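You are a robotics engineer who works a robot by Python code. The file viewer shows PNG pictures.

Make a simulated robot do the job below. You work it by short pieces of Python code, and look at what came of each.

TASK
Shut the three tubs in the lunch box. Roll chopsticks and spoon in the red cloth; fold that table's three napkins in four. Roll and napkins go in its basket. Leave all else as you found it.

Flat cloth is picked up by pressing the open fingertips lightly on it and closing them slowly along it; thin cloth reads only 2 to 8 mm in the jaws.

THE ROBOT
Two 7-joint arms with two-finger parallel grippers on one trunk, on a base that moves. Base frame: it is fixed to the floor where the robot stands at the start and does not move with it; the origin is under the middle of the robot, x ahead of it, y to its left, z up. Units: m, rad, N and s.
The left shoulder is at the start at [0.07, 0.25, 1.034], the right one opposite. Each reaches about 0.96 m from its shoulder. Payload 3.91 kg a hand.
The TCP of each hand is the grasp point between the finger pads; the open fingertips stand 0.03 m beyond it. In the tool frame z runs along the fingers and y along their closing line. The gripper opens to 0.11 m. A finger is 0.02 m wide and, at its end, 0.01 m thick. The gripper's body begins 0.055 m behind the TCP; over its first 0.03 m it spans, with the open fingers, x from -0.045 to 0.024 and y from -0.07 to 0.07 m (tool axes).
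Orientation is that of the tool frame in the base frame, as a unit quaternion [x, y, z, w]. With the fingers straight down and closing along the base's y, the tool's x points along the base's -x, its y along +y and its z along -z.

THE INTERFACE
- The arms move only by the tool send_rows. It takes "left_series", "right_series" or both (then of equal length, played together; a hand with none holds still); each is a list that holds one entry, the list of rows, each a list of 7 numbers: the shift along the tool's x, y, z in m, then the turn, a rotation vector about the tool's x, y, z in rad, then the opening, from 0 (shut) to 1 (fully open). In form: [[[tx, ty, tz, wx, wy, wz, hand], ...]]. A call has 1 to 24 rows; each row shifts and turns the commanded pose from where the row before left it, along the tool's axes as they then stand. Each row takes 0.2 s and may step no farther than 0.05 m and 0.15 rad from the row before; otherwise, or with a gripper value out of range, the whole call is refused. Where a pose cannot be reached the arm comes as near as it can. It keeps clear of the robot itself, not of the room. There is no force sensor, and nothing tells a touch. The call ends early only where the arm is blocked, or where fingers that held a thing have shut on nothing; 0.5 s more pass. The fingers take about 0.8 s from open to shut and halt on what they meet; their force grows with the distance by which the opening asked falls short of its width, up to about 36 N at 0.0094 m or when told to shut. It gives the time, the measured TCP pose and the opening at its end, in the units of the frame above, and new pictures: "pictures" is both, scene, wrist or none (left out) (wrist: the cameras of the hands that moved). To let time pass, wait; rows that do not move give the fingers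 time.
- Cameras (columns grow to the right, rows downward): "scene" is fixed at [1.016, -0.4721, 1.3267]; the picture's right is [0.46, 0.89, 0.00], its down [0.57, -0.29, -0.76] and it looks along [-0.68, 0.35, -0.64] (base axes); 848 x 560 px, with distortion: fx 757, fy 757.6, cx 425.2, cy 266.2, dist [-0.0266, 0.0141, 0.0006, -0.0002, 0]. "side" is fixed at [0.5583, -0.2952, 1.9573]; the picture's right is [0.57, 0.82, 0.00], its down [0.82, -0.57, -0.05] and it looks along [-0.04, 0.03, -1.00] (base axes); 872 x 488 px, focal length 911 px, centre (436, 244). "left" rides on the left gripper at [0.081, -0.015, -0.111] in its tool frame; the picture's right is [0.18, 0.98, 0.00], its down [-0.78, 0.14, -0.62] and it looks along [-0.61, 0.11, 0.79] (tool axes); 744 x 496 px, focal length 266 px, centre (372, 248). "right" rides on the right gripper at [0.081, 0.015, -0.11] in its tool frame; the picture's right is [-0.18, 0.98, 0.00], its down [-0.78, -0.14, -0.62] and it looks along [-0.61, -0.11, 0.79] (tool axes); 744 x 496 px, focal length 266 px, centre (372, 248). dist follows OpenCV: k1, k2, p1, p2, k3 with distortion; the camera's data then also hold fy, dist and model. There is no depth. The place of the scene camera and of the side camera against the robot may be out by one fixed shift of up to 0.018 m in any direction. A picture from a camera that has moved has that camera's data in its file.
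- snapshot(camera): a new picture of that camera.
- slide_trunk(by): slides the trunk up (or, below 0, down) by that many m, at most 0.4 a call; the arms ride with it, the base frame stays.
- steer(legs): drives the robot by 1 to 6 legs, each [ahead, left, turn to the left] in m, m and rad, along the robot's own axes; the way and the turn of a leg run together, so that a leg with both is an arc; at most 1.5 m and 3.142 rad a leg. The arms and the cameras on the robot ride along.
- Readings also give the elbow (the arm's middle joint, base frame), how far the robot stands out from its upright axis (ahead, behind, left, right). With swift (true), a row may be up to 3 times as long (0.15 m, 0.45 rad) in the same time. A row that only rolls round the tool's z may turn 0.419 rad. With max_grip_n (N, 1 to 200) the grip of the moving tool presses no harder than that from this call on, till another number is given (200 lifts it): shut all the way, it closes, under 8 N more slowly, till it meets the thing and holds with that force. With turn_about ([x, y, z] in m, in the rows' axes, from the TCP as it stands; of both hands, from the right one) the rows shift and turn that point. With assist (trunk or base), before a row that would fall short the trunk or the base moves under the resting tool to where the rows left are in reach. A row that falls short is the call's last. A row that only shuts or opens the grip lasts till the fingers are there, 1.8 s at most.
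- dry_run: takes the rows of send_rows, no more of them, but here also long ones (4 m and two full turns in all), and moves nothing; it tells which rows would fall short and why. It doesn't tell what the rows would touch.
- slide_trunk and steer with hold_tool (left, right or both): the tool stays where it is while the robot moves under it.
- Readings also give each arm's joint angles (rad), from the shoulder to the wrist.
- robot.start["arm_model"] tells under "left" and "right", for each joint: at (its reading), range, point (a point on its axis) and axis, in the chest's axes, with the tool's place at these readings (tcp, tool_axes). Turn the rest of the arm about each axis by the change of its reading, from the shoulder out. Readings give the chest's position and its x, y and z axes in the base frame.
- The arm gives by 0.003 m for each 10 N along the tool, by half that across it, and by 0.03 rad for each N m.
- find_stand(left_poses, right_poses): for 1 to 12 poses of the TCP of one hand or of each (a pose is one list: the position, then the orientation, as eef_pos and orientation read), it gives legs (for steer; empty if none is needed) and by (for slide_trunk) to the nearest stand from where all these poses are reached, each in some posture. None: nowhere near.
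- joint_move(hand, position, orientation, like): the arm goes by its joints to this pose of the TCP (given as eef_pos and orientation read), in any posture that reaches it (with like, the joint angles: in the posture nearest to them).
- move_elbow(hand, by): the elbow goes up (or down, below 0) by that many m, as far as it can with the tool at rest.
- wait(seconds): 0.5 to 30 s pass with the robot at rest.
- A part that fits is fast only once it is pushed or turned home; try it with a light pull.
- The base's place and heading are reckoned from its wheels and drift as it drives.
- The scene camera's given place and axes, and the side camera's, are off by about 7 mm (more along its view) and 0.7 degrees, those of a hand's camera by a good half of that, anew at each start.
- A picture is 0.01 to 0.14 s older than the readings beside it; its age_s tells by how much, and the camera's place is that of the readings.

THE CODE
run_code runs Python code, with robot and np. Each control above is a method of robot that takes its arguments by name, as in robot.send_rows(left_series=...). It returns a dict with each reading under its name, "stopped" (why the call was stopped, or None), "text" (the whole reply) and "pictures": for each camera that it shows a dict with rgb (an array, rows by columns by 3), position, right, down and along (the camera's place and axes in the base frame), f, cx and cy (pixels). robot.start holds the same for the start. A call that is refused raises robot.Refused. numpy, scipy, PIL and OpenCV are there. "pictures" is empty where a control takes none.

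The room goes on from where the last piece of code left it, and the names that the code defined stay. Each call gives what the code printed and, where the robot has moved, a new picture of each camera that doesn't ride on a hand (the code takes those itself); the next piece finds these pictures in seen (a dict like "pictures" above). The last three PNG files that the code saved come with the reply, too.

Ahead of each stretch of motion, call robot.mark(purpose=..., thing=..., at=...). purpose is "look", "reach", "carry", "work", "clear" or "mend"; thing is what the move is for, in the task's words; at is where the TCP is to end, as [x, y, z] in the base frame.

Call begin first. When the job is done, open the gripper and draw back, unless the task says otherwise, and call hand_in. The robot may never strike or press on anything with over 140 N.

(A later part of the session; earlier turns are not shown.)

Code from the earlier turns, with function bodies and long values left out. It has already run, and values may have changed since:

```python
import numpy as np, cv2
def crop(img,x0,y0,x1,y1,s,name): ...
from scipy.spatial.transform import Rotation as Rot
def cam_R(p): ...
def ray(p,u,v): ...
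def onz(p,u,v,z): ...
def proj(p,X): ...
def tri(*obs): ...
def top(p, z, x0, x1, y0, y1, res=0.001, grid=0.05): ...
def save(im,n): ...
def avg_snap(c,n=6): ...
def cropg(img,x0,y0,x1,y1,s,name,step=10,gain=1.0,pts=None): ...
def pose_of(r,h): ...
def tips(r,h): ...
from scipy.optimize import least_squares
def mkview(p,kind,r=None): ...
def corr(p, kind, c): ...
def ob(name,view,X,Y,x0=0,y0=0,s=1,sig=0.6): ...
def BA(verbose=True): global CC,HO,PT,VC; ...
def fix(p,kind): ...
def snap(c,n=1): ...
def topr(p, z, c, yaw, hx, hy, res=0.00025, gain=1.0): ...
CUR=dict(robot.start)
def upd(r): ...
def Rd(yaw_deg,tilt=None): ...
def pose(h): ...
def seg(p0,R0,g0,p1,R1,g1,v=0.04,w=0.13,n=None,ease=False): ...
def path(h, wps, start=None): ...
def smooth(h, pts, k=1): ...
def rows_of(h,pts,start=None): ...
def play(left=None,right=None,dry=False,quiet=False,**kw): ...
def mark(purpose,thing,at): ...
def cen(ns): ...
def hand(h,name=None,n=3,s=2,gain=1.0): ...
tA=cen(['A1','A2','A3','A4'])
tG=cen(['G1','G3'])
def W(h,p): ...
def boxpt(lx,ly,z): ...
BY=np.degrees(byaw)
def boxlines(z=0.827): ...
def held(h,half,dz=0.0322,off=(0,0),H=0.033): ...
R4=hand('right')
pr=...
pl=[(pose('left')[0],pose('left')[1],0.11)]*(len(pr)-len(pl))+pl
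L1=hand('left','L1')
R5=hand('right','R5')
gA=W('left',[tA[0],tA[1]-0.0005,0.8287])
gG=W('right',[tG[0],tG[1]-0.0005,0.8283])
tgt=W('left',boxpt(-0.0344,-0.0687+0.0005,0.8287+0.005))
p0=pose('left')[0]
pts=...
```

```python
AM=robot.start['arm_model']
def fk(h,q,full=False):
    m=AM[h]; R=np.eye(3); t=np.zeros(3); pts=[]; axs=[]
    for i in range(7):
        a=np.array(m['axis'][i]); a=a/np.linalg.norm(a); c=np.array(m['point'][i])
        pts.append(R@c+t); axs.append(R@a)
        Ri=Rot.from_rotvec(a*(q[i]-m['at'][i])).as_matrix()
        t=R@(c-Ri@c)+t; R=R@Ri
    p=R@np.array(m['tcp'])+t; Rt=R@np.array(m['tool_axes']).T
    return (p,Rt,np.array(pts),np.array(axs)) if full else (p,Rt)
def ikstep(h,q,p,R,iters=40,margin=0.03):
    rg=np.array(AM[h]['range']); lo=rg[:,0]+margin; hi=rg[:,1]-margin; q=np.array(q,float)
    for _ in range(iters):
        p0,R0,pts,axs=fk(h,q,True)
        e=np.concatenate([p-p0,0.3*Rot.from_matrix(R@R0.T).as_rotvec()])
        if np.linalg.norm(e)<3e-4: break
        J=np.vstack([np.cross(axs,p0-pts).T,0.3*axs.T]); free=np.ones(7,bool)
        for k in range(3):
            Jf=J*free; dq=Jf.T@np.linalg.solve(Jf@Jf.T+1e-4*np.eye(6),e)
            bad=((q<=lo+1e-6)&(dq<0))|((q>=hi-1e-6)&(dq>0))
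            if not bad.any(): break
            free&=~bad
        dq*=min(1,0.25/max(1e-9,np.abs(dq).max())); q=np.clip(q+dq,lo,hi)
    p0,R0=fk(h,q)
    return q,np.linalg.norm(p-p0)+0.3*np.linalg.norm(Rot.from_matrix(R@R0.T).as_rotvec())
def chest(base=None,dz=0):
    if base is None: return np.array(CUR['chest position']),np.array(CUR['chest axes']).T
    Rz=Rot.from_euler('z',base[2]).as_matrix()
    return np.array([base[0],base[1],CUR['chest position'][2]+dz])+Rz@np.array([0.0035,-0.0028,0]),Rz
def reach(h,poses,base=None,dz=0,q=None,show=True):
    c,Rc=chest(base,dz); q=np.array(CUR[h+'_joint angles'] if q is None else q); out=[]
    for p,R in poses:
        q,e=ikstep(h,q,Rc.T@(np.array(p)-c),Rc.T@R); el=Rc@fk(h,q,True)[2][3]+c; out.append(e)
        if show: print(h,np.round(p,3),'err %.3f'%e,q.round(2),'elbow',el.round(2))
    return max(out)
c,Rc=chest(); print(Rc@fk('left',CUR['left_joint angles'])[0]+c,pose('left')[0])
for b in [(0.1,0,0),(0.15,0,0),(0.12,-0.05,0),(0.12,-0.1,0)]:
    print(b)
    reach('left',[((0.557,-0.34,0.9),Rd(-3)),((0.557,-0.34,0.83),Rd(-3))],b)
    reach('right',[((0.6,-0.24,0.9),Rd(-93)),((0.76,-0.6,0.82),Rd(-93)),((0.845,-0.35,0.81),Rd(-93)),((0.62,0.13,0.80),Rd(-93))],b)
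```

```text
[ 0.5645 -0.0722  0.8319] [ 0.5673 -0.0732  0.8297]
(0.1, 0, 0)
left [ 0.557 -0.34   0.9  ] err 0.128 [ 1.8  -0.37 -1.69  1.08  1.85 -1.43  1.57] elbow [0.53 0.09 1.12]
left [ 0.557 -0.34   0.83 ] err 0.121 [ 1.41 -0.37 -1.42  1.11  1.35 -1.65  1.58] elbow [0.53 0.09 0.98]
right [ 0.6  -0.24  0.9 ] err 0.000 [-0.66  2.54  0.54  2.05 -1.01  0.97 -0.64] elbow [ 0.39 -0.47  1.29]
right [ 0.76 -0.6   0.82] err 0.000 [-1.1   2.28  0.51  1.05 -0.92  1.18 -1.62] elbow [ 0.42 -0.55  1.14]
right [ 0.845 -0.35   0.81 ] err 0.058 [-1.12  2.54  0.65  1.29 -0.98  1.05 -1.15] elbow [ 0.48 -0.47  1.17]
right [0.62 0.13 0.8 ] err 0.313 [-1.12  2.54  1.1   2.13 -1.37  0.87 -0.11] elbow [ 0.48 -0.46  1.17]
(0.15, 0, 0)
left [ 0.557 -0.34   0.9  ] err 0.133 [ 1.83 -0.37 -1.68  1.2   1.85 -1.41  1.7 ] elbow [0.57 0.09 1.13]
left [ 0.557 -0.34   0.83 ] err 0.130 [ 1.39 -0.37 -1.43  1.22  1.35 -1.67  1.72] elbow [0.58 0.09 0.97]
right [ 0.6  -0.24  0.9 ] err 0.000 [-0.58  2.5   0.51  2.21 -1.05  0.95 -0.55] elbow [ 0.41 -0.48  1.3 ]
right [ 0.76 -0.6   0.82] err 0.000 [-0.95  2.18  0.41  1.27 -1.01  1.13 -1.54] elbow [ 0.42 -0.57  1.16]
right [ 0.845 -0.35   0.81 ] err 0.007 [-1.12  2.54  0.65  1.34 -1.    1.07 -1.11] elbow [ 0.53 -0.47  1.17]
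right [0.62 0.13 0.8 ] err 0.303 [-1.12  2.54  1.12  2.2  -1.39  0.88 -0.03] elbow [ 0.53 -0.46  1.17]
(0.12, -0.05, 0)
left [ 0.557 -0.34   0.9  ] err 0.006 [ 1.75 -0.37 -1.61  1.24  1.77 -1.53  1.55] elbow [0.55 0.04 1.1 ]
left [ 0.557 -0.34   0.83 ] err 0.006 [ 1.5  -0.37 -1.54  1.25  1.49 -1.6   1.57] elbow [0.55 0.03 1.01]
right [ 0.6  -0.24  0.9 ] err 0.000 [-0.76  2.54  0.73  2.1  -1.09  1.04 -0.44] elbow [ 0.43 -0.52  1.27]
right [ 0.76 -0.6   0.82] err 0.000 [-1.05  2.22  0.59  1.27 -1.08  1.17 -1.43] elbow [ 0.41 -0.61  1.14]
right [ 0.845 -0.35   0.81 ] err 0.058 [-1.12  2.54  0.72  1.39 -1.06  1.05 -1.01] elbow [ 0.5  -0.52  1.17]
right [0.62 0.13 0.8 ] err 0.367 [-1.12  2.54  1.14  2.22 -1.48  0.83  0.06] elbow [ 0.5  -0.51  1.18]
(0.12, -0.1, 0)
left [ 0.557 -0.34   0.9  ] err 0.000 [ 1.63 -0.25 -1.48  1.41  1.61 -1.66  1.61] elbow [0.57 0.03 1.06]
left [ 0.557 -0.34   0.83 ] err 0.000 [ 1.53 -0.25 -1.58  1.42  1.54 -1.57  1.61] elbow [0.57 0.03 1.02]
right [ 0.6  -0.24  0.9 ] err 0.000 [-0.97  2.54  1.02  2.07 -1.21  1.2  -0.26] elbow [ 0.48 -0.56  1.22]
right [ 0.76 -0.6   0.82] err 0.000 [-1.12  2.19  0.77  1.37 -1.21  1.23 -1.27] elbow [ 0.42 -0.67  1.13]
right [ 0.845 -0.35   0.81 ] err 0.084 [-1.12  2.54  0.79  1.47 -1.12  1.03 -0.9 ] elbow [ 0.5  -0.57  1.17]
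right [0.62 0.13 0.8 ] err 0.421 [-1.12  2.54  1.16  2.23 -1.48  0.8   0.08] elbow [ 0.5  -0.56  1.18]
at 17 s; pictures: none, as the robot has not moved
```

```python
for b in [(0.18,-0.1,0),(0.21,-0.1,0),(0.2,-0.08,0)]:
    print(b)
    reach('left',[((0.557,-0.34,0.9),Rd(-3)),((0.557,-0.34,0.83),Rd(-3)),((0.73,-0.31,0.8),Rd(-93)),((0.845,-0.34,0.81),Rd(-93)),((0.65,0.0,0.9),Rd(-93)),((0.58,0.13,0.8),Rd(-93))],b)
    reach('right',[((0.549,-0.62,0.83),Rd(-93)),((0.6,-0.24,0.92),Rd(-93)),((0.6,-0.24,0.83),Rd(-93)),((0.76,-0.6,0.82),Rd(-93)),((0.595,-0.273,0.88),Rd(-93))],b)
Sx=VC['S']
for x in (0.08,0.1,0.12,0.14,0.16):
    out=[]
    for uv in ((366,86),(505,55)):
        o,d=ray(Sx,*uv); out.append(o+d*(x-o[0])/d[0])
    print(out)
```

```text
(0.18, -0.1, 0)
left [ 0.557 -0.34   0.9  ] err 0.000 [ 1.62 -0.27 -1.47  1.54  1.62 -1.66  1.77] elbow [0.63 0.02 1.06]
left [ 0.557 -0.34   0.83 ] err 0.000 [ 1.53 -0.27 -1.58  1.55  1.54 -1.57  1.77] elbow [0.63 0.02 1.02]
left [ 0.73 -0.31  0.8 ] err 0.000 [ 1.51 -0.2  -1.62  1.16  1.54 -1.51 -0.25] elbow [0.64 0.05 1.01]
left [ 0.845 -0.34   0.81 ] err 0.039 [ 1.53 -0.37 -1.62  0.61  1.57 -1.48 -0.61] elbow [ 0.62 -0.02  1.02]
left [0.65 0.   0.9 ] err 0.000 [ 1.68  0.62 -1.54  2.06  1.7  -1.61 -0.17] elbow [0.59 0.36 1.07]
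left [0.58 0.13 0.8 ] err 0.000 [ 1.52  1.04 -1.67  2.35  1.46 -1.49 -0.3 ] elbow [0.47 0.48 1.02]
right [ 0.549 -0.62   0.83 ] err 0.000 [ 0.2   2.   -0.55  2.15 -1.37  1.08 -1.15] elbow [ 0.24 -0.72  1.19]
right [ 0.6  -0.24  0.92] err 0.000 [-0.82  2.54  0.96  2.23 -1.13  1.13 -0.18] elbow [ 0.5  -0.57  1.26]
right [ 0.6  -0.24  0.83] err 0.000 [-1.06  2.54  0.96  2.26 -1.41  1.08 -0.04] elbow [ 0.55 -0.57  1.19]
right [ 0.76 -0.6   0.82] err 0.000 [-1.04  2.03  0.77  1.59 -1.34  1.26 -1.17] elbow [ 0.42 -0.7   1.12]
right [ 0.595 -0.273  0.88 ] err 0.000 [-0.93  2.42  0.96  2.29 -1.29  1.16 -0.16] elbow [ 0.51 -0.6   1.21]
(0.21, -0.1, 0)
left [ 0.557 -0.34   0.9  ] err 0.000 [ 1.63 -0.29 -1.47  1.6   1.63 -1.66  1.85] elbow [0.66 0.02 1.06]
left [ 0.557 -0.34   0.83 ] err 0.000 [ 1.53 -0.29 -1.58  1.61  1.54 -1.57  1.85] elbow [0.66 0.02 1.02]
left [ 0.73 -0.31  0.8 ] err 0.000 [ 1.52 -0.19 -1.63  1.27  1.54 -1.51 -0.16] elbow [0.67 0.05 1.01]
left [ 0.845 -0.34   0.81 ] err 0.020 [ 1.46 -0.37 -1.47  0.68  1.4  -1.57 -0.55] elbow [ 0.64 -0.01  1.  ]
left [0.65 0.   0.9 ] err 0.000 [ 1.48  0.61 -1.31  2.15  1.63 -1.79 -0.08] elbow [0.62 0.36 1.01]
left [0.58 0.13 0.8 ] err 0.000 [ 1.25  1.06 -1.38  2.44  1.4  -1.63 -0.26] elbow [0.48 0.49 0.97]
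right [ 0.549 -0.62   0.83 ] err 0.000 [ 0.26  2.08 -0.68  2.22 -1.35  1.   -1.18] elbow [ 0.25 -0.71  1.22]
right [ 0.6  -0.24  0.92] err 0.000 [-0.77  2.54  0.95  2.32 -1.12  1.1  -0.13] elbow [ 0.52 -0.57  1.27]
right [ 0.6  -0.24  0.83] err 0.000 [-1.04  2.54  0.95  2.34 -1.44  1.07  0.04] elbow [ 0.58 -0.57  1.2 ]
right [ 0.76 -0.6   0.82] err 0.000 [-0.97  1.96  0.72  1.69 -1.38  1.27 -1.13] elbow [ 0.42 -0.72  1.12]
right [ 0.595 -0.273  0.88 ] err 0.000 [-0.89  2.41  0.95  2.37 -1.3   1.14 -0.09] elbow [ 0.53 -0.61  1.22]
(0.2, -0.08, 0)
left [ 0.557 -0.34   0.9  ] err 0.000 [ 1.63 -0.33 -1.47  1.52  1.62 -1.65  1.8 ] elbow [0.64 0.02 1.06]
left [ 0.557 -0.34   0.83 ] err 0.000 [ 1.54 -0.33 -1.58  1.53  1.54 -1.57  1.8 ] elbow [0.64 0.02 1.02]
left [ 0.73 -0.31  0.8 ] err 0.000 [ 1.51 -0.25 -1.63  1.16  1.54 -1.51 -0.21] elbow [0.65 0.05 1.01]
left [ 0.845 -0.34   0.81 ] err 0.048 [ 1.53 -0.37 -1.61  0.67  1.56 -1.48 -0.54] elbow [0.64 0.   1.02]
left [0.65 0.   0.9 ] err 0.000 [ 1.67  0.57 -1.52  2.1   1.7  -1.62 -0.09] elbow [0.62 0.37 1.07]
left [0.58 0.13 0.8 ] err 0.000 [ 1.51  0.99 -1.66  2.41  1.44 -1.5  -0.2 ] elbow [0.51 0.49 1.02]
right [ 0.549 -0.62   0.83 ] err 0.000 [ 0.26  2.06 -0.68  2.15 -1.33  1.02 -1.24] elbow [ 0.24 -0.69  1.21]
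right [ 0.6  -0.24  0.92] err 0.000 [-0.68  2.54  0.83  2.3  -1.08  1.04 -0.23] elbow [ 0.49 -0.55  1.29]
right [ 0.6  -0.24  0.83] err 0.000 [-0.95  2.54  0.82  2.33 -1.4   0.98 -0.04] elbow [ 0.55 -0.55  1.22]
right [ 0.76 -0.6   0.82] err 0.000 [-0.9   2.02  0.58  1.62 -1.3   1.21 -1.21] elbow [ 0.42 -0.69  1.14]
right [ 0.595 -0.273  0.88 ] err 0.000 [-0.79  2.41  0.81  2.36 -1.26  1.07 -0.19] elbow [ 0.5  -0.59  1.24]
[array([ 0.08  , -0.1009,  0.8183]), array([0.08  , 0.1322, 0.8161])]
[array([ 0.1   , -0.109 ,  0.8293]), array([0.1   , 0.1192, 0.8271])]
[array([ 0.12  , -0.117 ,  0.8402]), array([0.12  , 0.1061, 0.838 ])]
[array([ 0.14  , -0.125 ,  0.8511]), array([0.14 , 0.093, 0.849])]
[array([ 0.16 , -0.133,  0.862]), array([0.16  , 0.0799, 0.86  ])]
at 17 s; pictures: none, as the robot has not moved
```

```python
b=(0.2,-0.125,0)
print(reach('left',[((0.557,-0.34,0.9),Rd(-3)),((0.73,-0.31,0.8),Rd(-93)),((0.845,-0.33,0.81),Rd(-93))],b,show=False),reach('right',[((0.549,-0.62,0.9),Rd(-93)),((0.6,-0.24,0.92),Rd(-93)),((0.6,-0.24,0.83),Rd(-93)),((0.76,-0.6,0.82),Rd(-93)),((0.595,-0.273,0.88),Rd(-93))],b,show=False))
mark('carry','second small tub and big tub',boxpt(-0.0344,-0.0687,0.834))
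pl=pose('left')[0]; pr=pose('right')[0]
play(left=path('left',[dict(p=pl+[0,0,0.015],n=1),dict(p=pl+[0,0,0.087],v=0.036)]),right=path('right',[dict(p=pr+[0,0,0.015],n=1),dict(p=pr+[0,0,0.087],v=0.036)]))
r=upd(robot.steer(legs=[[0.2,-0.125,0]],hold_tool='both')); print(r['text'])
```

```text
2.7752342645969213e-05 0.014092004332715792
left at [ 0.5669 -0.0731  0.9164] err mm [-0.4  0.1 -0.3] rot [ 0.11 -0.01  0.  ] open 0.0112 q [1.651, 0.136, -1.478, 1.496, 1.634, -1.681, 1.255] t 18.5
right at [ 0.5488 -0.6209  0.915 ] err mm [-0.1  0.   0.7] rot [ 0.08  0.08 -0.  ] open 0.0116 q [-0.522, 2.075, 0.227, 1.438, -1.079, 1.311, -1.527] t 18.5
clock: 23.9
left_eef_pos: [0.5613, -0.0724, 0.9161]
left_orientation: [0.058, 0.998, 0.003, 0.002]
left_opening: 0.0112
left_joint angles: [1.648, 0.471, -1.407, 2.276, 1.745, -1.682, 1.709]
left_elbow: [0.63, 0.2887, 1.065]
right_eef_pos: [0.5417, -0.6203, 0.9151]
right_orientation: [0.726, 0.687, 0.0, -0.002]
right_opening: 0.0116
right_joint angles: [0.412, 2.1, -0.517, 2.231, -1.204, 1.248, -1.162]
right_elbow: [0.201, -0.7241, 1.2181]
trunk travel left (down, up): [-0.469, 0.471]
robot x, y, heading: [0.1952, -0.1204, -0.004]
stands out: [0.51, 0.29, 0.48, 0.68]
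chest position: [0.1978, -0.1251, 1.0334]
chest axes: [[1.0, -0.0035, -0.0028], [0.0035, 1.0, 0.0015], [0.0028, -0.0015, 1.0]]
at 24 s; pictures: scene, side
```

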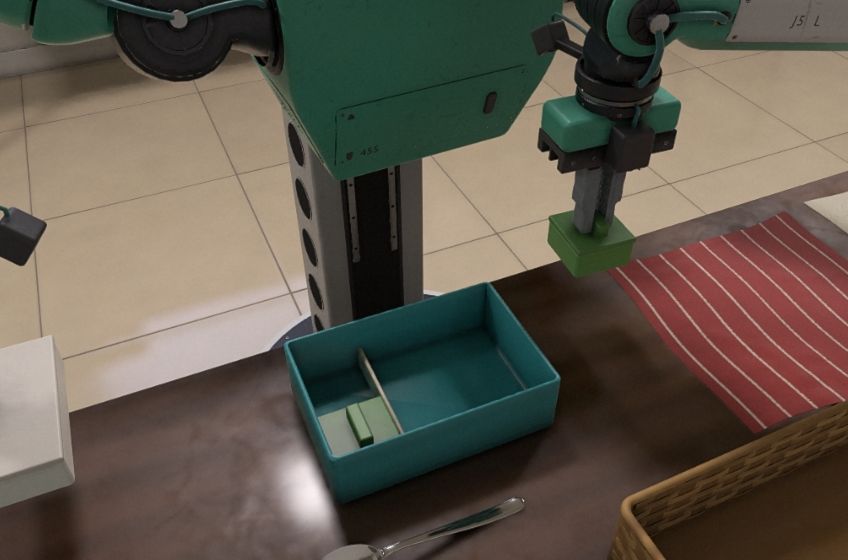

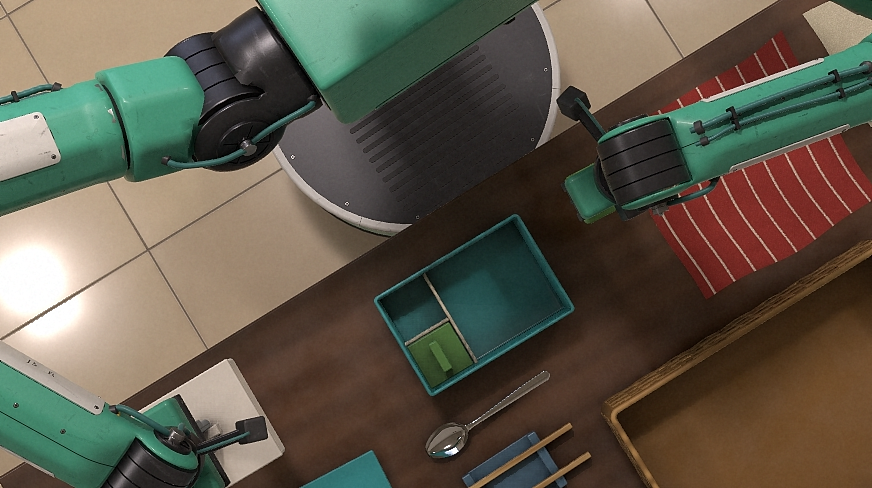

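```python
tgt=W('left',boxpt(-0.0344,-0.0687+0.0005,0.8287+0.005))
pts=smooth('left',path('left',[dict(p=[tgt[0],tgt[1],0.916],R=Rd(BY)),dict(p=[tgt[0],tgt[1],0.903],v=0.017)]))
d=play(left=pts,dry=True)
if 'every row' in d['text']:
    play(left=pts)
    L2=hand('left'); S1=snap('scene',3)
    cropg(L2['rgb'],150,0,744,380,3,'a.png',pts=proj(L2,boxlines()+[PT['bx%d'%i] for i in(1,2,3,4)]+held('left',0.0305))-.5,gain=1.3)
    cropg(S1['rgb'],250,230,480,510,5,'b.png',pts=proj(S1,boxlines()+held('left',0.0305))-.5,gain=1.3)
```

```text
every row is in reach
left at [ 0.5569 -0.3379  0.903 ] err mm [ 0.6227 -0.3355  0.    ] rot [-0.   -0.11  0.1 ] open 0.0112 q [1.669, -0.209, -1.489, 1.67, 1.667, -1.621, 1.834] t 25.9
at 26 s; pictures: scene, side, a.png, b.png
```

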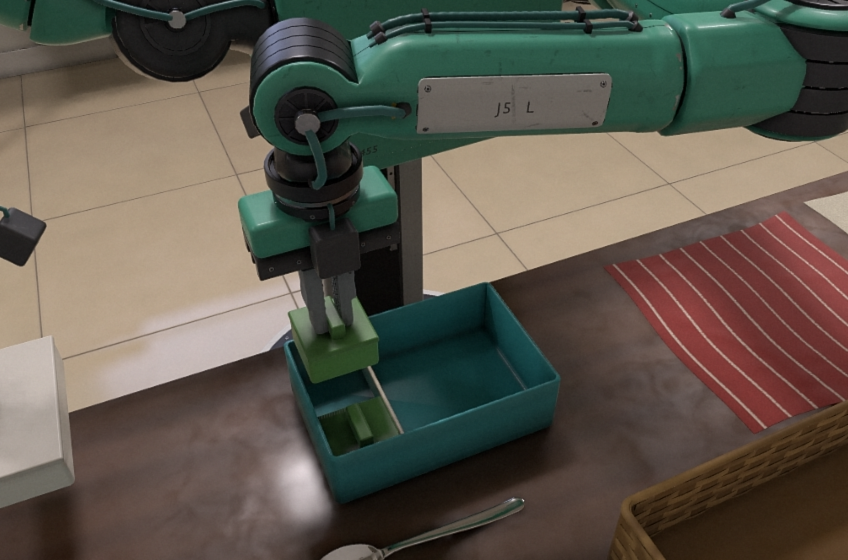

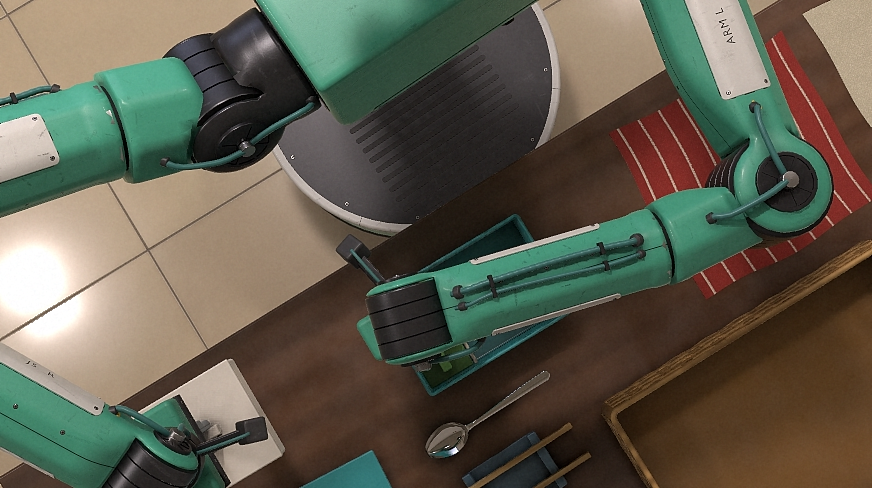

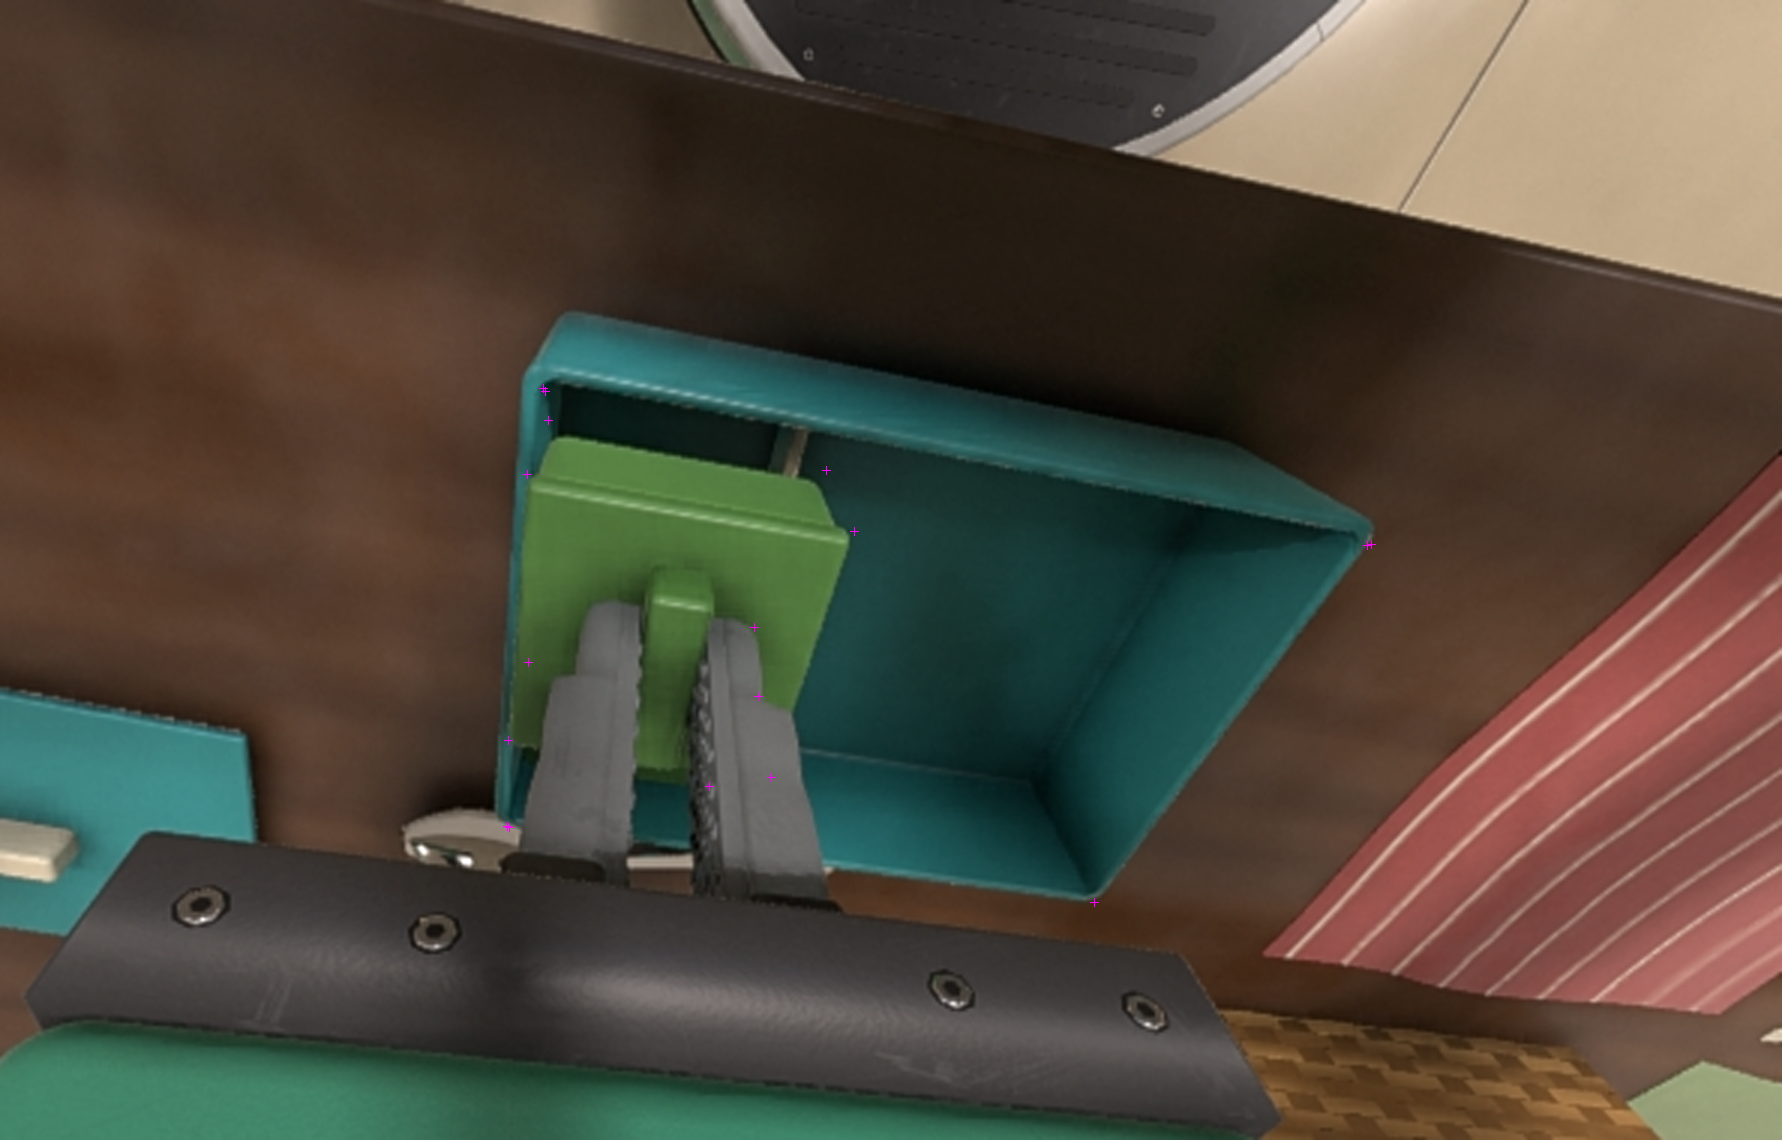

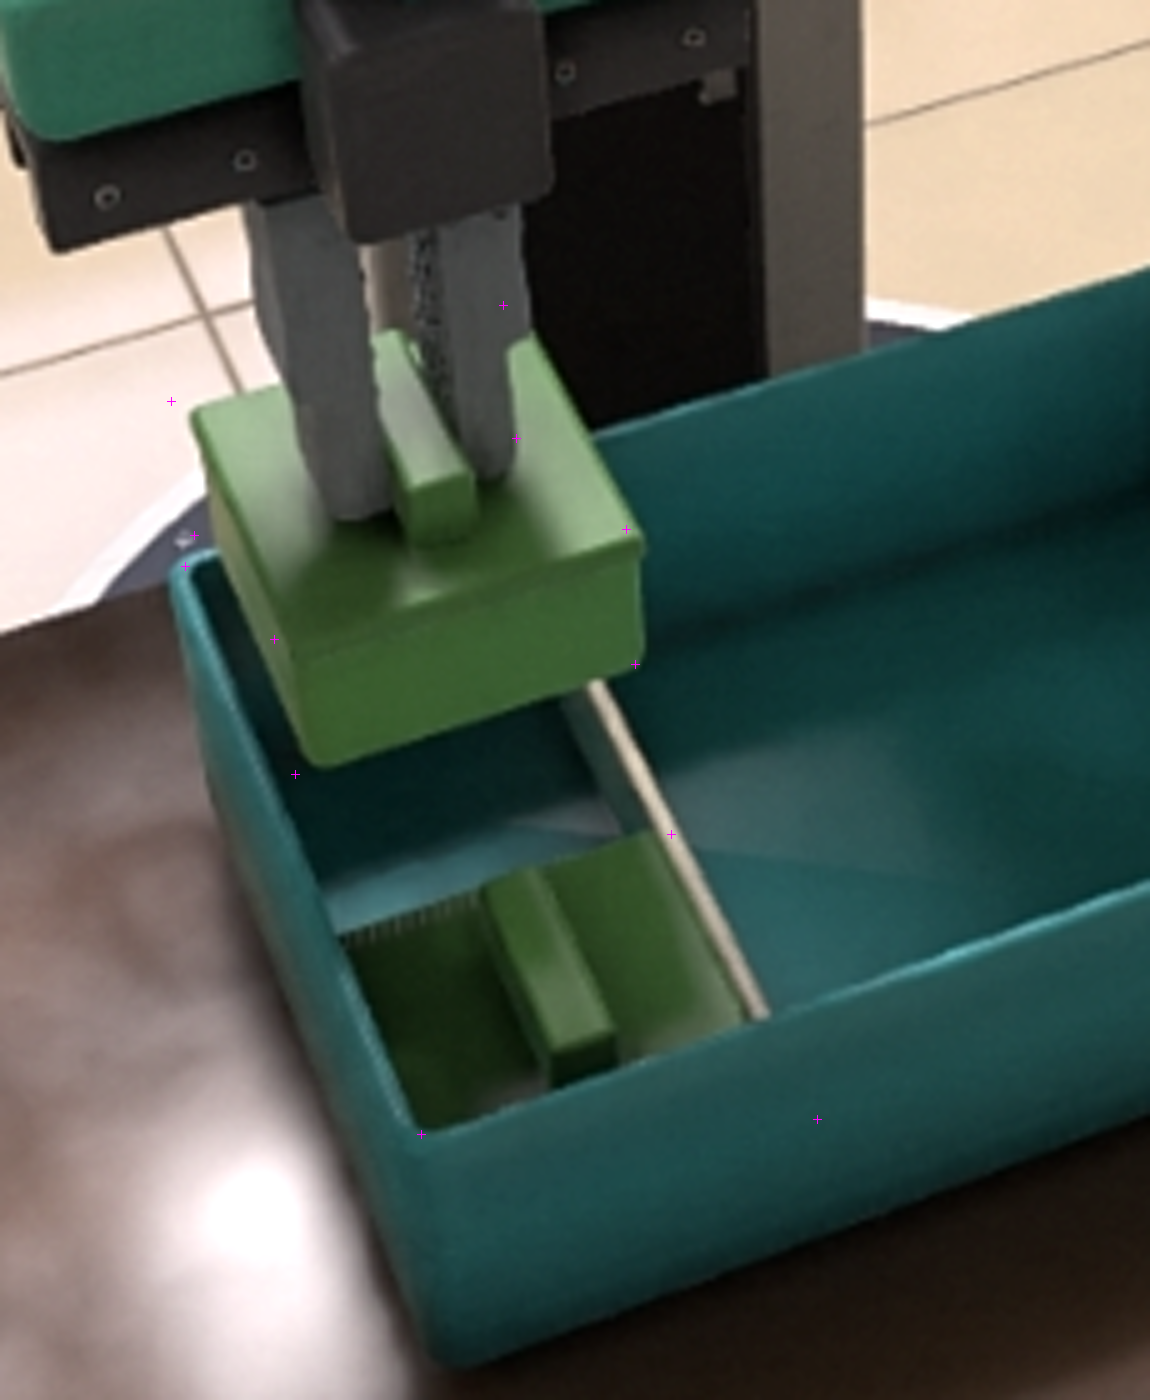

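```python
def shifted(p,d,yaw,c):
    q=dict(p); Rz=Rot.from_euler('z',yaw).as_matrix()
    q['position']=c+Rz@(np.array(p['position'])-c)+d
    for k in('right','down','along'): q[k]=Rz@np.array(p[k])
    return q
def solve_held(h,hc,sc,wpts,hobs,sobs,half,dz=0.0322,halfy=None):
    # wpts: [(X,u,v)] in hand cam; hobs/sobs: [((a,b),u,v)] corners of the held thing (tool axes signs)
    p,R=pose(h); p=p+HO[h]; hy=half if halfy is None else halfy
    def f(x):
        d=x[:3]; q=shifted(hc,d,x[3],p); r=[]
        for X,u,v in wpts: r+=list(proj(q,X)[0]-[u,v])
        Rz=Rot.from_euler('z',x[3]).as_matrix(); Ro=Rot.from_euler('z',x[7]).as_matrix(); s=1+x[8]
        def c(a,b): return p+d+Rz@R@(np.array([x[4],x[5],dz+x[6]])+Ro@np.array([a*half*s,b*hy*s,0]))
        for (a,b),u,v in hobs: r+=list(proj(q,c(a,b))[0]-[u,v])
        for (a,b),u,v in sobs: r+=list(proj(sc,c(a,b))[0]-[u,v])
        return np.concatenate([np.array(r)/0.7,x/np.array([.006,.006,.003,.01,.003,.002,.002,.01,.02])])
    s=least_squares(f,np.zeros(9),x_scale=.003); x=s.x
    ctr=p+x[:3]+R@np.array([x[4],x[5],dz+x[6]])
    print('hand off',x[:3]*1000,np.degrees(x[3]),'in hand',x[4:7]*1000,np.degrees(x[7]),'scale',x[8],'res',np.abs(s.fun).max())
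    return ctr,x
def hp(X,Y,x0,y0,s): return (x0+X/s,y0+Y/s)
ctr,x=solve_held('left',L2,S1,[(PT['bx1'],*hp(538,382,150,0,3)),(PT['bx2'],*hp(1362,531,150,0,3)),(PT['bx3'],*hp(1093,892,150,0,3)),(PT['bx4'],*hp(505,816,150,0,3))],
 [((1,-1),*hp(528,484,150,0,3)),((1,1),*hp(851,537,150,0,3)),((-1,-1),*hp(511,745,150,0,3))],
 [((1,-1),*hp(189,410,250,230,5)),((1,1),*hp(531,332,250,230,5)),((-1,1),*hp(644,535,250,230,5)),((-1,-1),*hp(296,655,250,230,5))],0.030)
print(ctr,boxpt(-0.0344,-0.0687,0.8015))
```

```text
hand off [1.1671 1.698  2.5382] -0.37708614886396874 in hand [-2.7827  0.436   2.9878] -0.20464079372610058 scale 0.018859048155520995 res 4.294632744954226
[ 0.5612 -0.3374  0.8694] [ 0.5565 -0.3395  0.8015]
at 26 s; pictures: none, as the robot has not moved
```

```python
dxy=boxpt(-0.0344,-0.0687,0)-ctr; dxy[2]=0
p0=pose('left')[0]
play(left=path('left',[dict(p=p0+dxy+[0.0008,0.0008,-0.005],R=Rd(BY+0.2),n=1),dict(p=p0+dxy+[0.0005,0.0005,-0.034],v=0.01)]))
L3=hand('left'); S1=snap('scene',3)
cropg(L3['rgb'],250,40,744,340,3.5,'a.png',gain=1.5)
cropg(S1['rgb'],260,300,440,480,6,'b.png',gain=1.5)
```

```text
left at [ 0.5523 -0.3397  0.869 ] err mm [-0.4098 -0.1549  0.    ] rot [-0.   -0.11 -0.21] open 0.0112 q [1.623, -0.216, -1.539, 1.682, 1.618, -1.583, 1.848] t 27.6
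at 28 s; pictures: scene, side, a.png, b.png
```

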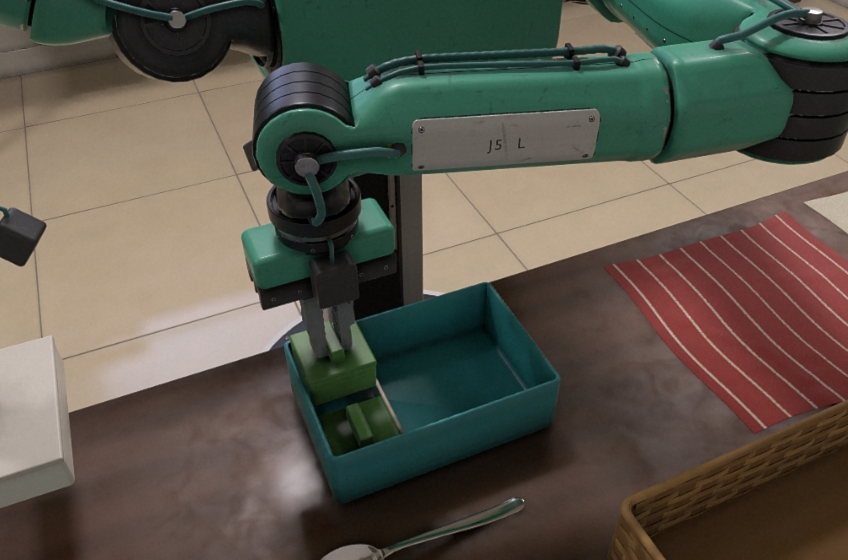

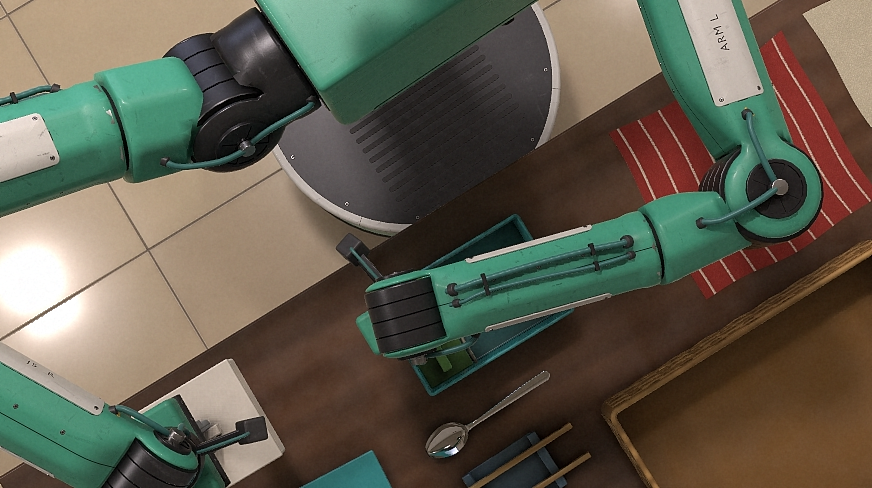

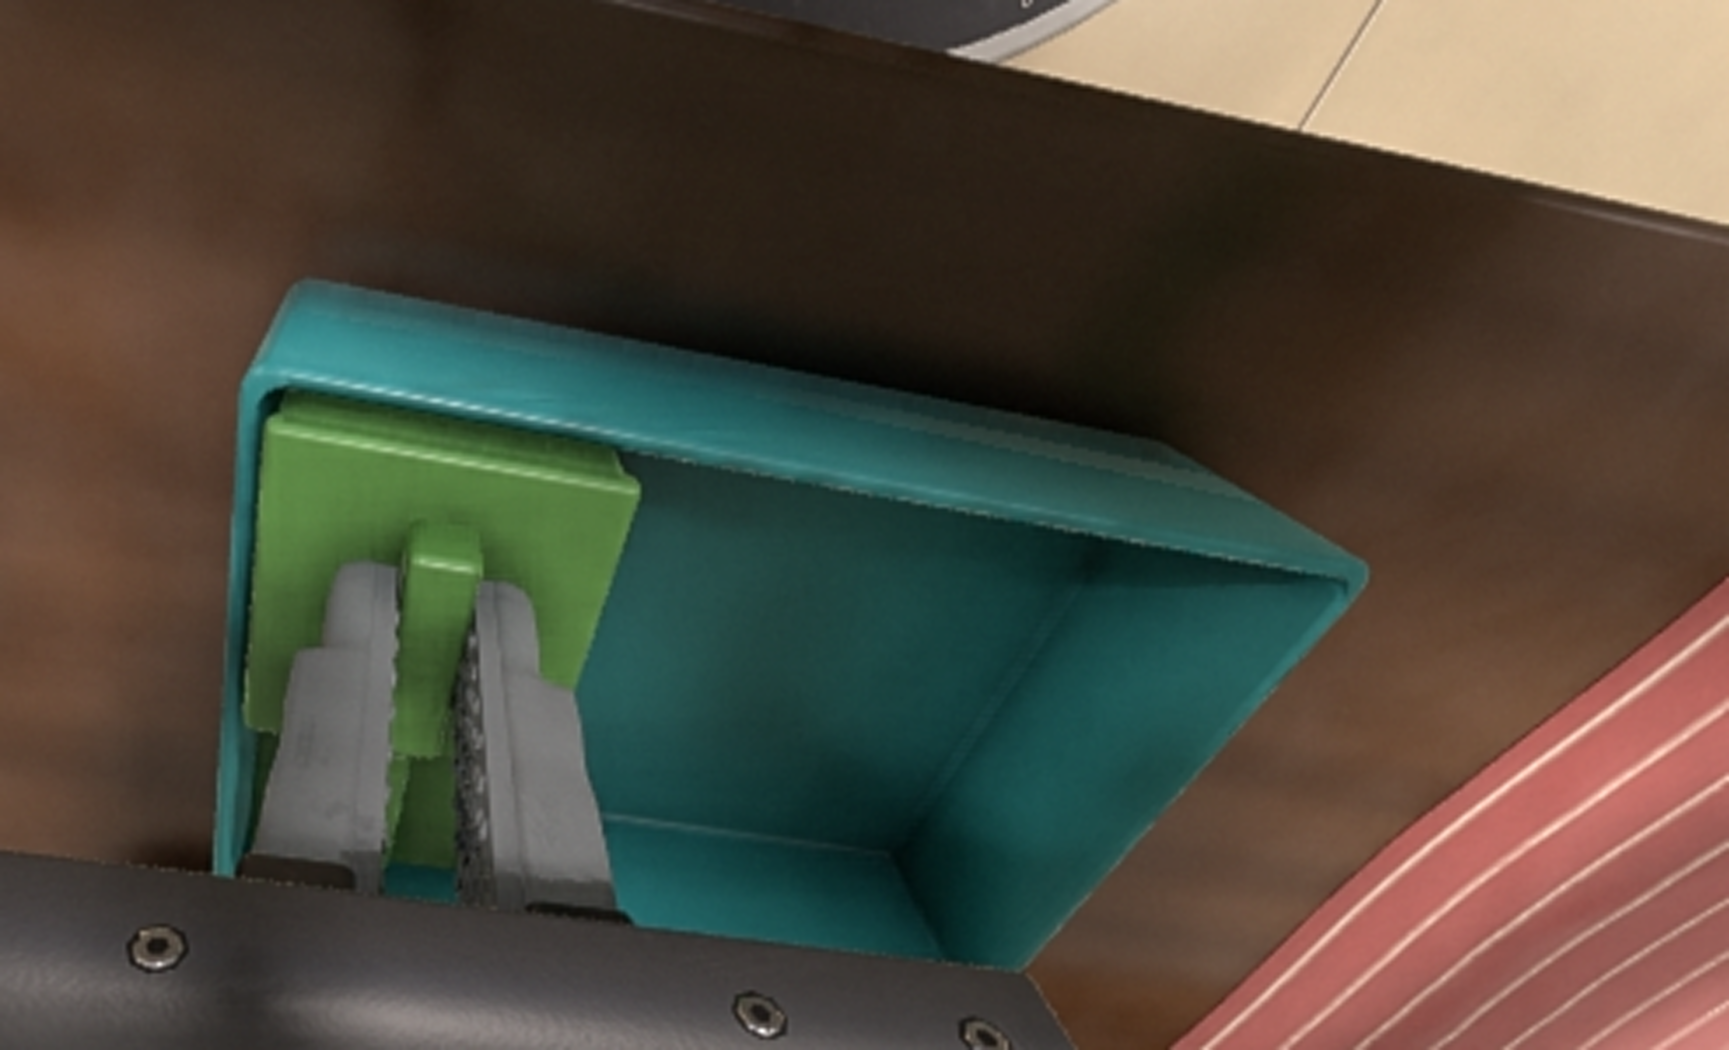

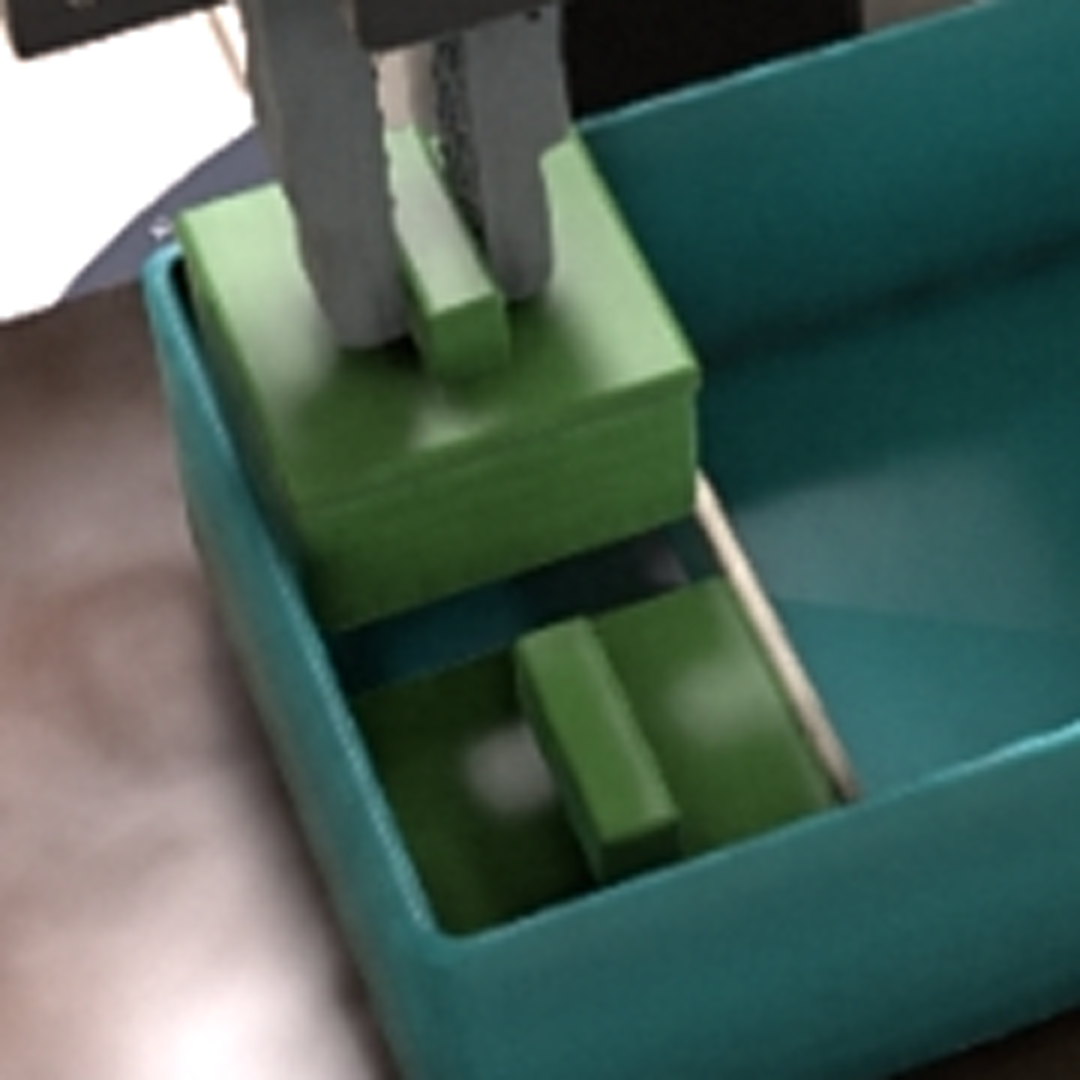

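```python
p0=pose('left')[0]
play(left=path('left',[dict(p=[p0[0]-0.0005,p0[1]-0.0006,0.859],n=2),dict(p=[p0[0]-0.0005,p0[1]-0.0006,0.8345],v=0.008)]))
L3=hand('left'); S1=snap('scene',3)
cropg(L3['rgb'],250,40,744,340,2.5,'a.png',gain=1.5)
cropg(S1['rgb'],260,300,440,480,5,'b.png',gain=1.5)
```

```text
left at [ 0.5518 -0.3406  0.8343] err mm [-0.  -0.3 -0.2] rot [0. 0. 0.] open 0.0112 q [1.574, -0.22, -1.593, 1.682, 1.567, -1.545, 1.852] t 29.3
at 29 s; pictures: scene, side, a.png, b.png
```

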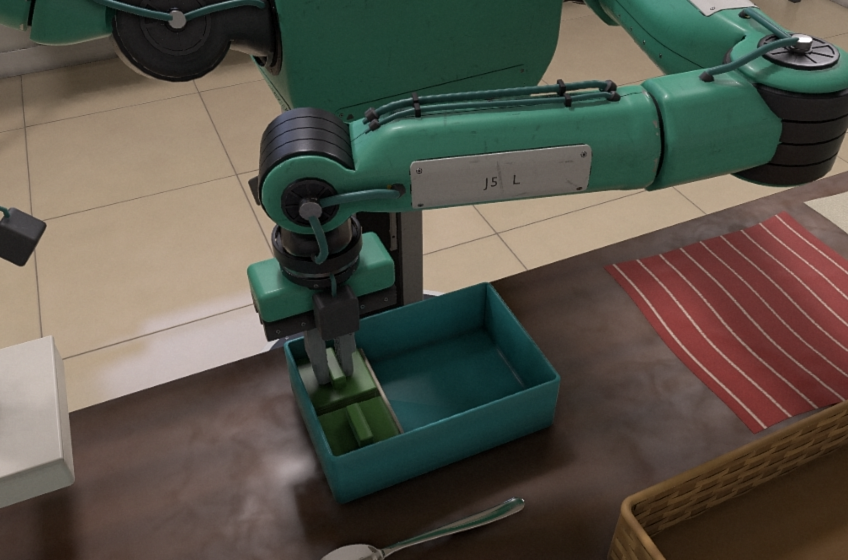

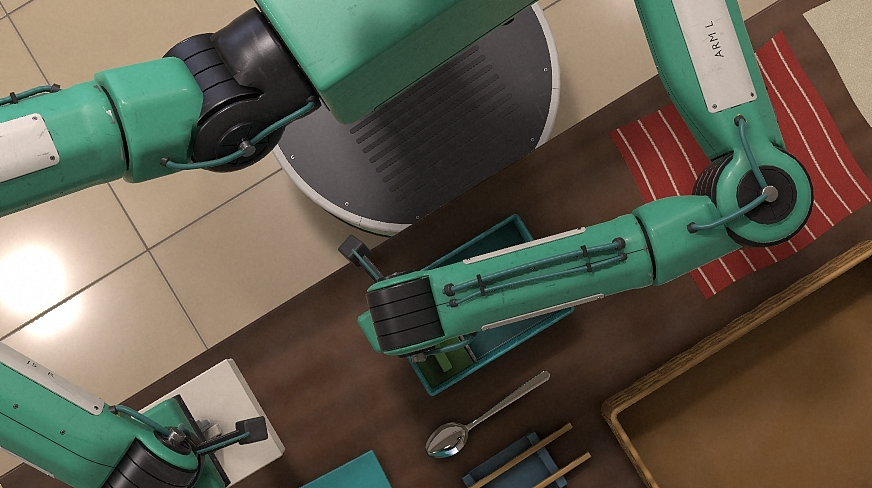

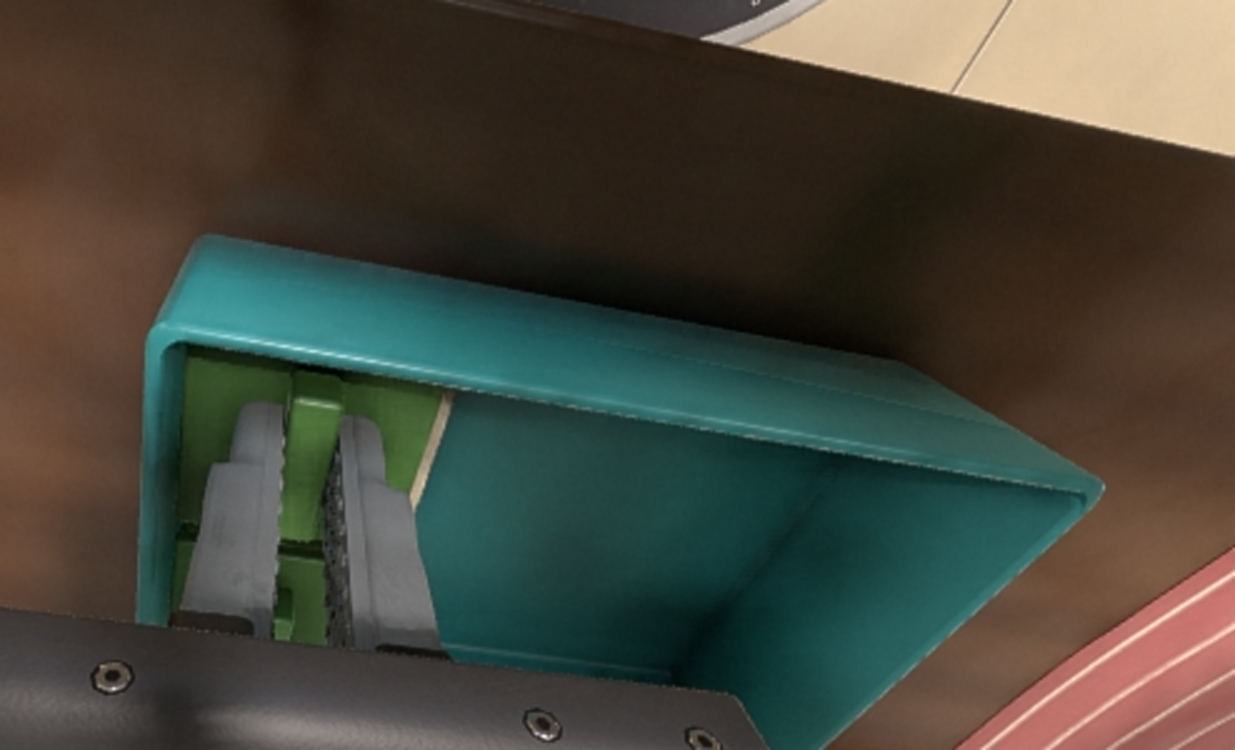

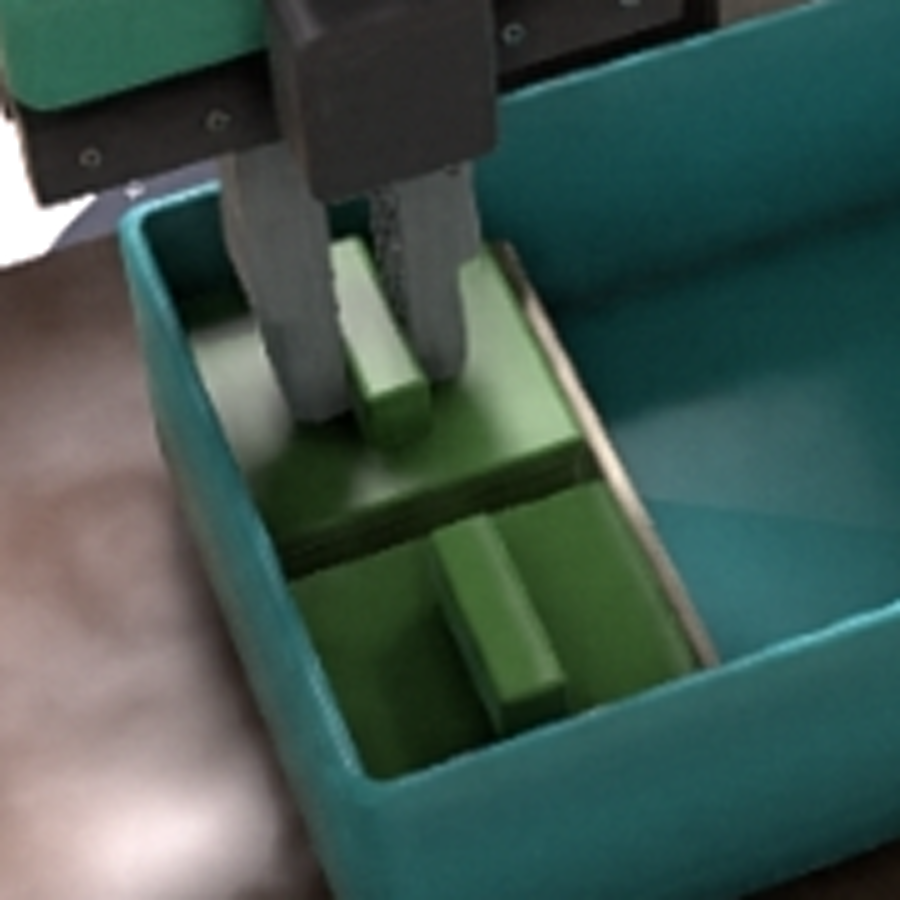

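```python
p0=pose('left')[0]
mark('clear','second small tub',[0.73,0.06,0.93])
play(left=path('left',[dict(p=p0-[0,0,0.0015],n=1),dict(g=0.028,n=1),dict(n=1)]))
pl=smooth('left',path('left',[dict(p=p0+[0,0,0.075],v=0.038),dict(p=[0.73,0.06,0.93],R=Rd(-93),g=0.05)]))
tgt=W('right',boxpt(0,0.0342,0.83))+[-0.002,-0.001,0]
pr=smooth('right',path('right',[dict(p=[tgt[0],tgt[1],0.917],R=Rd(BY-90),v=0.036),dict(p=[tgt[0],tgt[1],0.904],v=0.017)]))
pr=[(pose('right')[0],pose('right')[1],0.0)]*(len(pl)-len(pr)+3)+pr
d=play(left=pl,right=pr,dry=True)
if 'every row' in d['text']:
    mark('carry','big tub',tgt)
    play(left=pl,right=pr)
    R6=hand('right'); S1=snap('scene',3)
    cropg(R6['rgb'],0,0,744,380,2.4,'a.png',pts=proj(R6,[PT['bx%d'%i] for i in(1,2,3,4)]+held('right',0.0645))-.5,gain=1.2)
    cropg(S1['rgb'],270,210,590,510,4.5,'b.png',pts=proj(S1,boxlines()+held('right',0.0645))-.5,gain=1.2)
```

```text
left at [ 0.5518 -0.3411  0.8334] err mm [ 0.  -0.5  0.6] rot [0.12 0.11 0.  ] open 0.0284 q [1.574, -0.222, -1.595, 1.679, 1.567, -1.545, 1.85] t 30.1
every row is in reach
left at [0.73   0.0616 0.9284] err mm [ 0.   1.6 -1.6] rot [-0.08  0.08  0.08] open 0.0484 q [1.58, 0.764, -1.346, 1.927, 1.658, -1.782, -0.445] t 34.9
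right at [ 0.5949 -0.2405  0.9031] err mm [ 0.3756  0.8794 -0.9   ] rot [-0.25 -0.07 -0.13] open 0.0116 q [-0.918, 2.559, 1.077, 2.283, -1.21, 1.169, -0.026] t 34.9
at 35 s; pictures: scene, side, a.png, b.png
```

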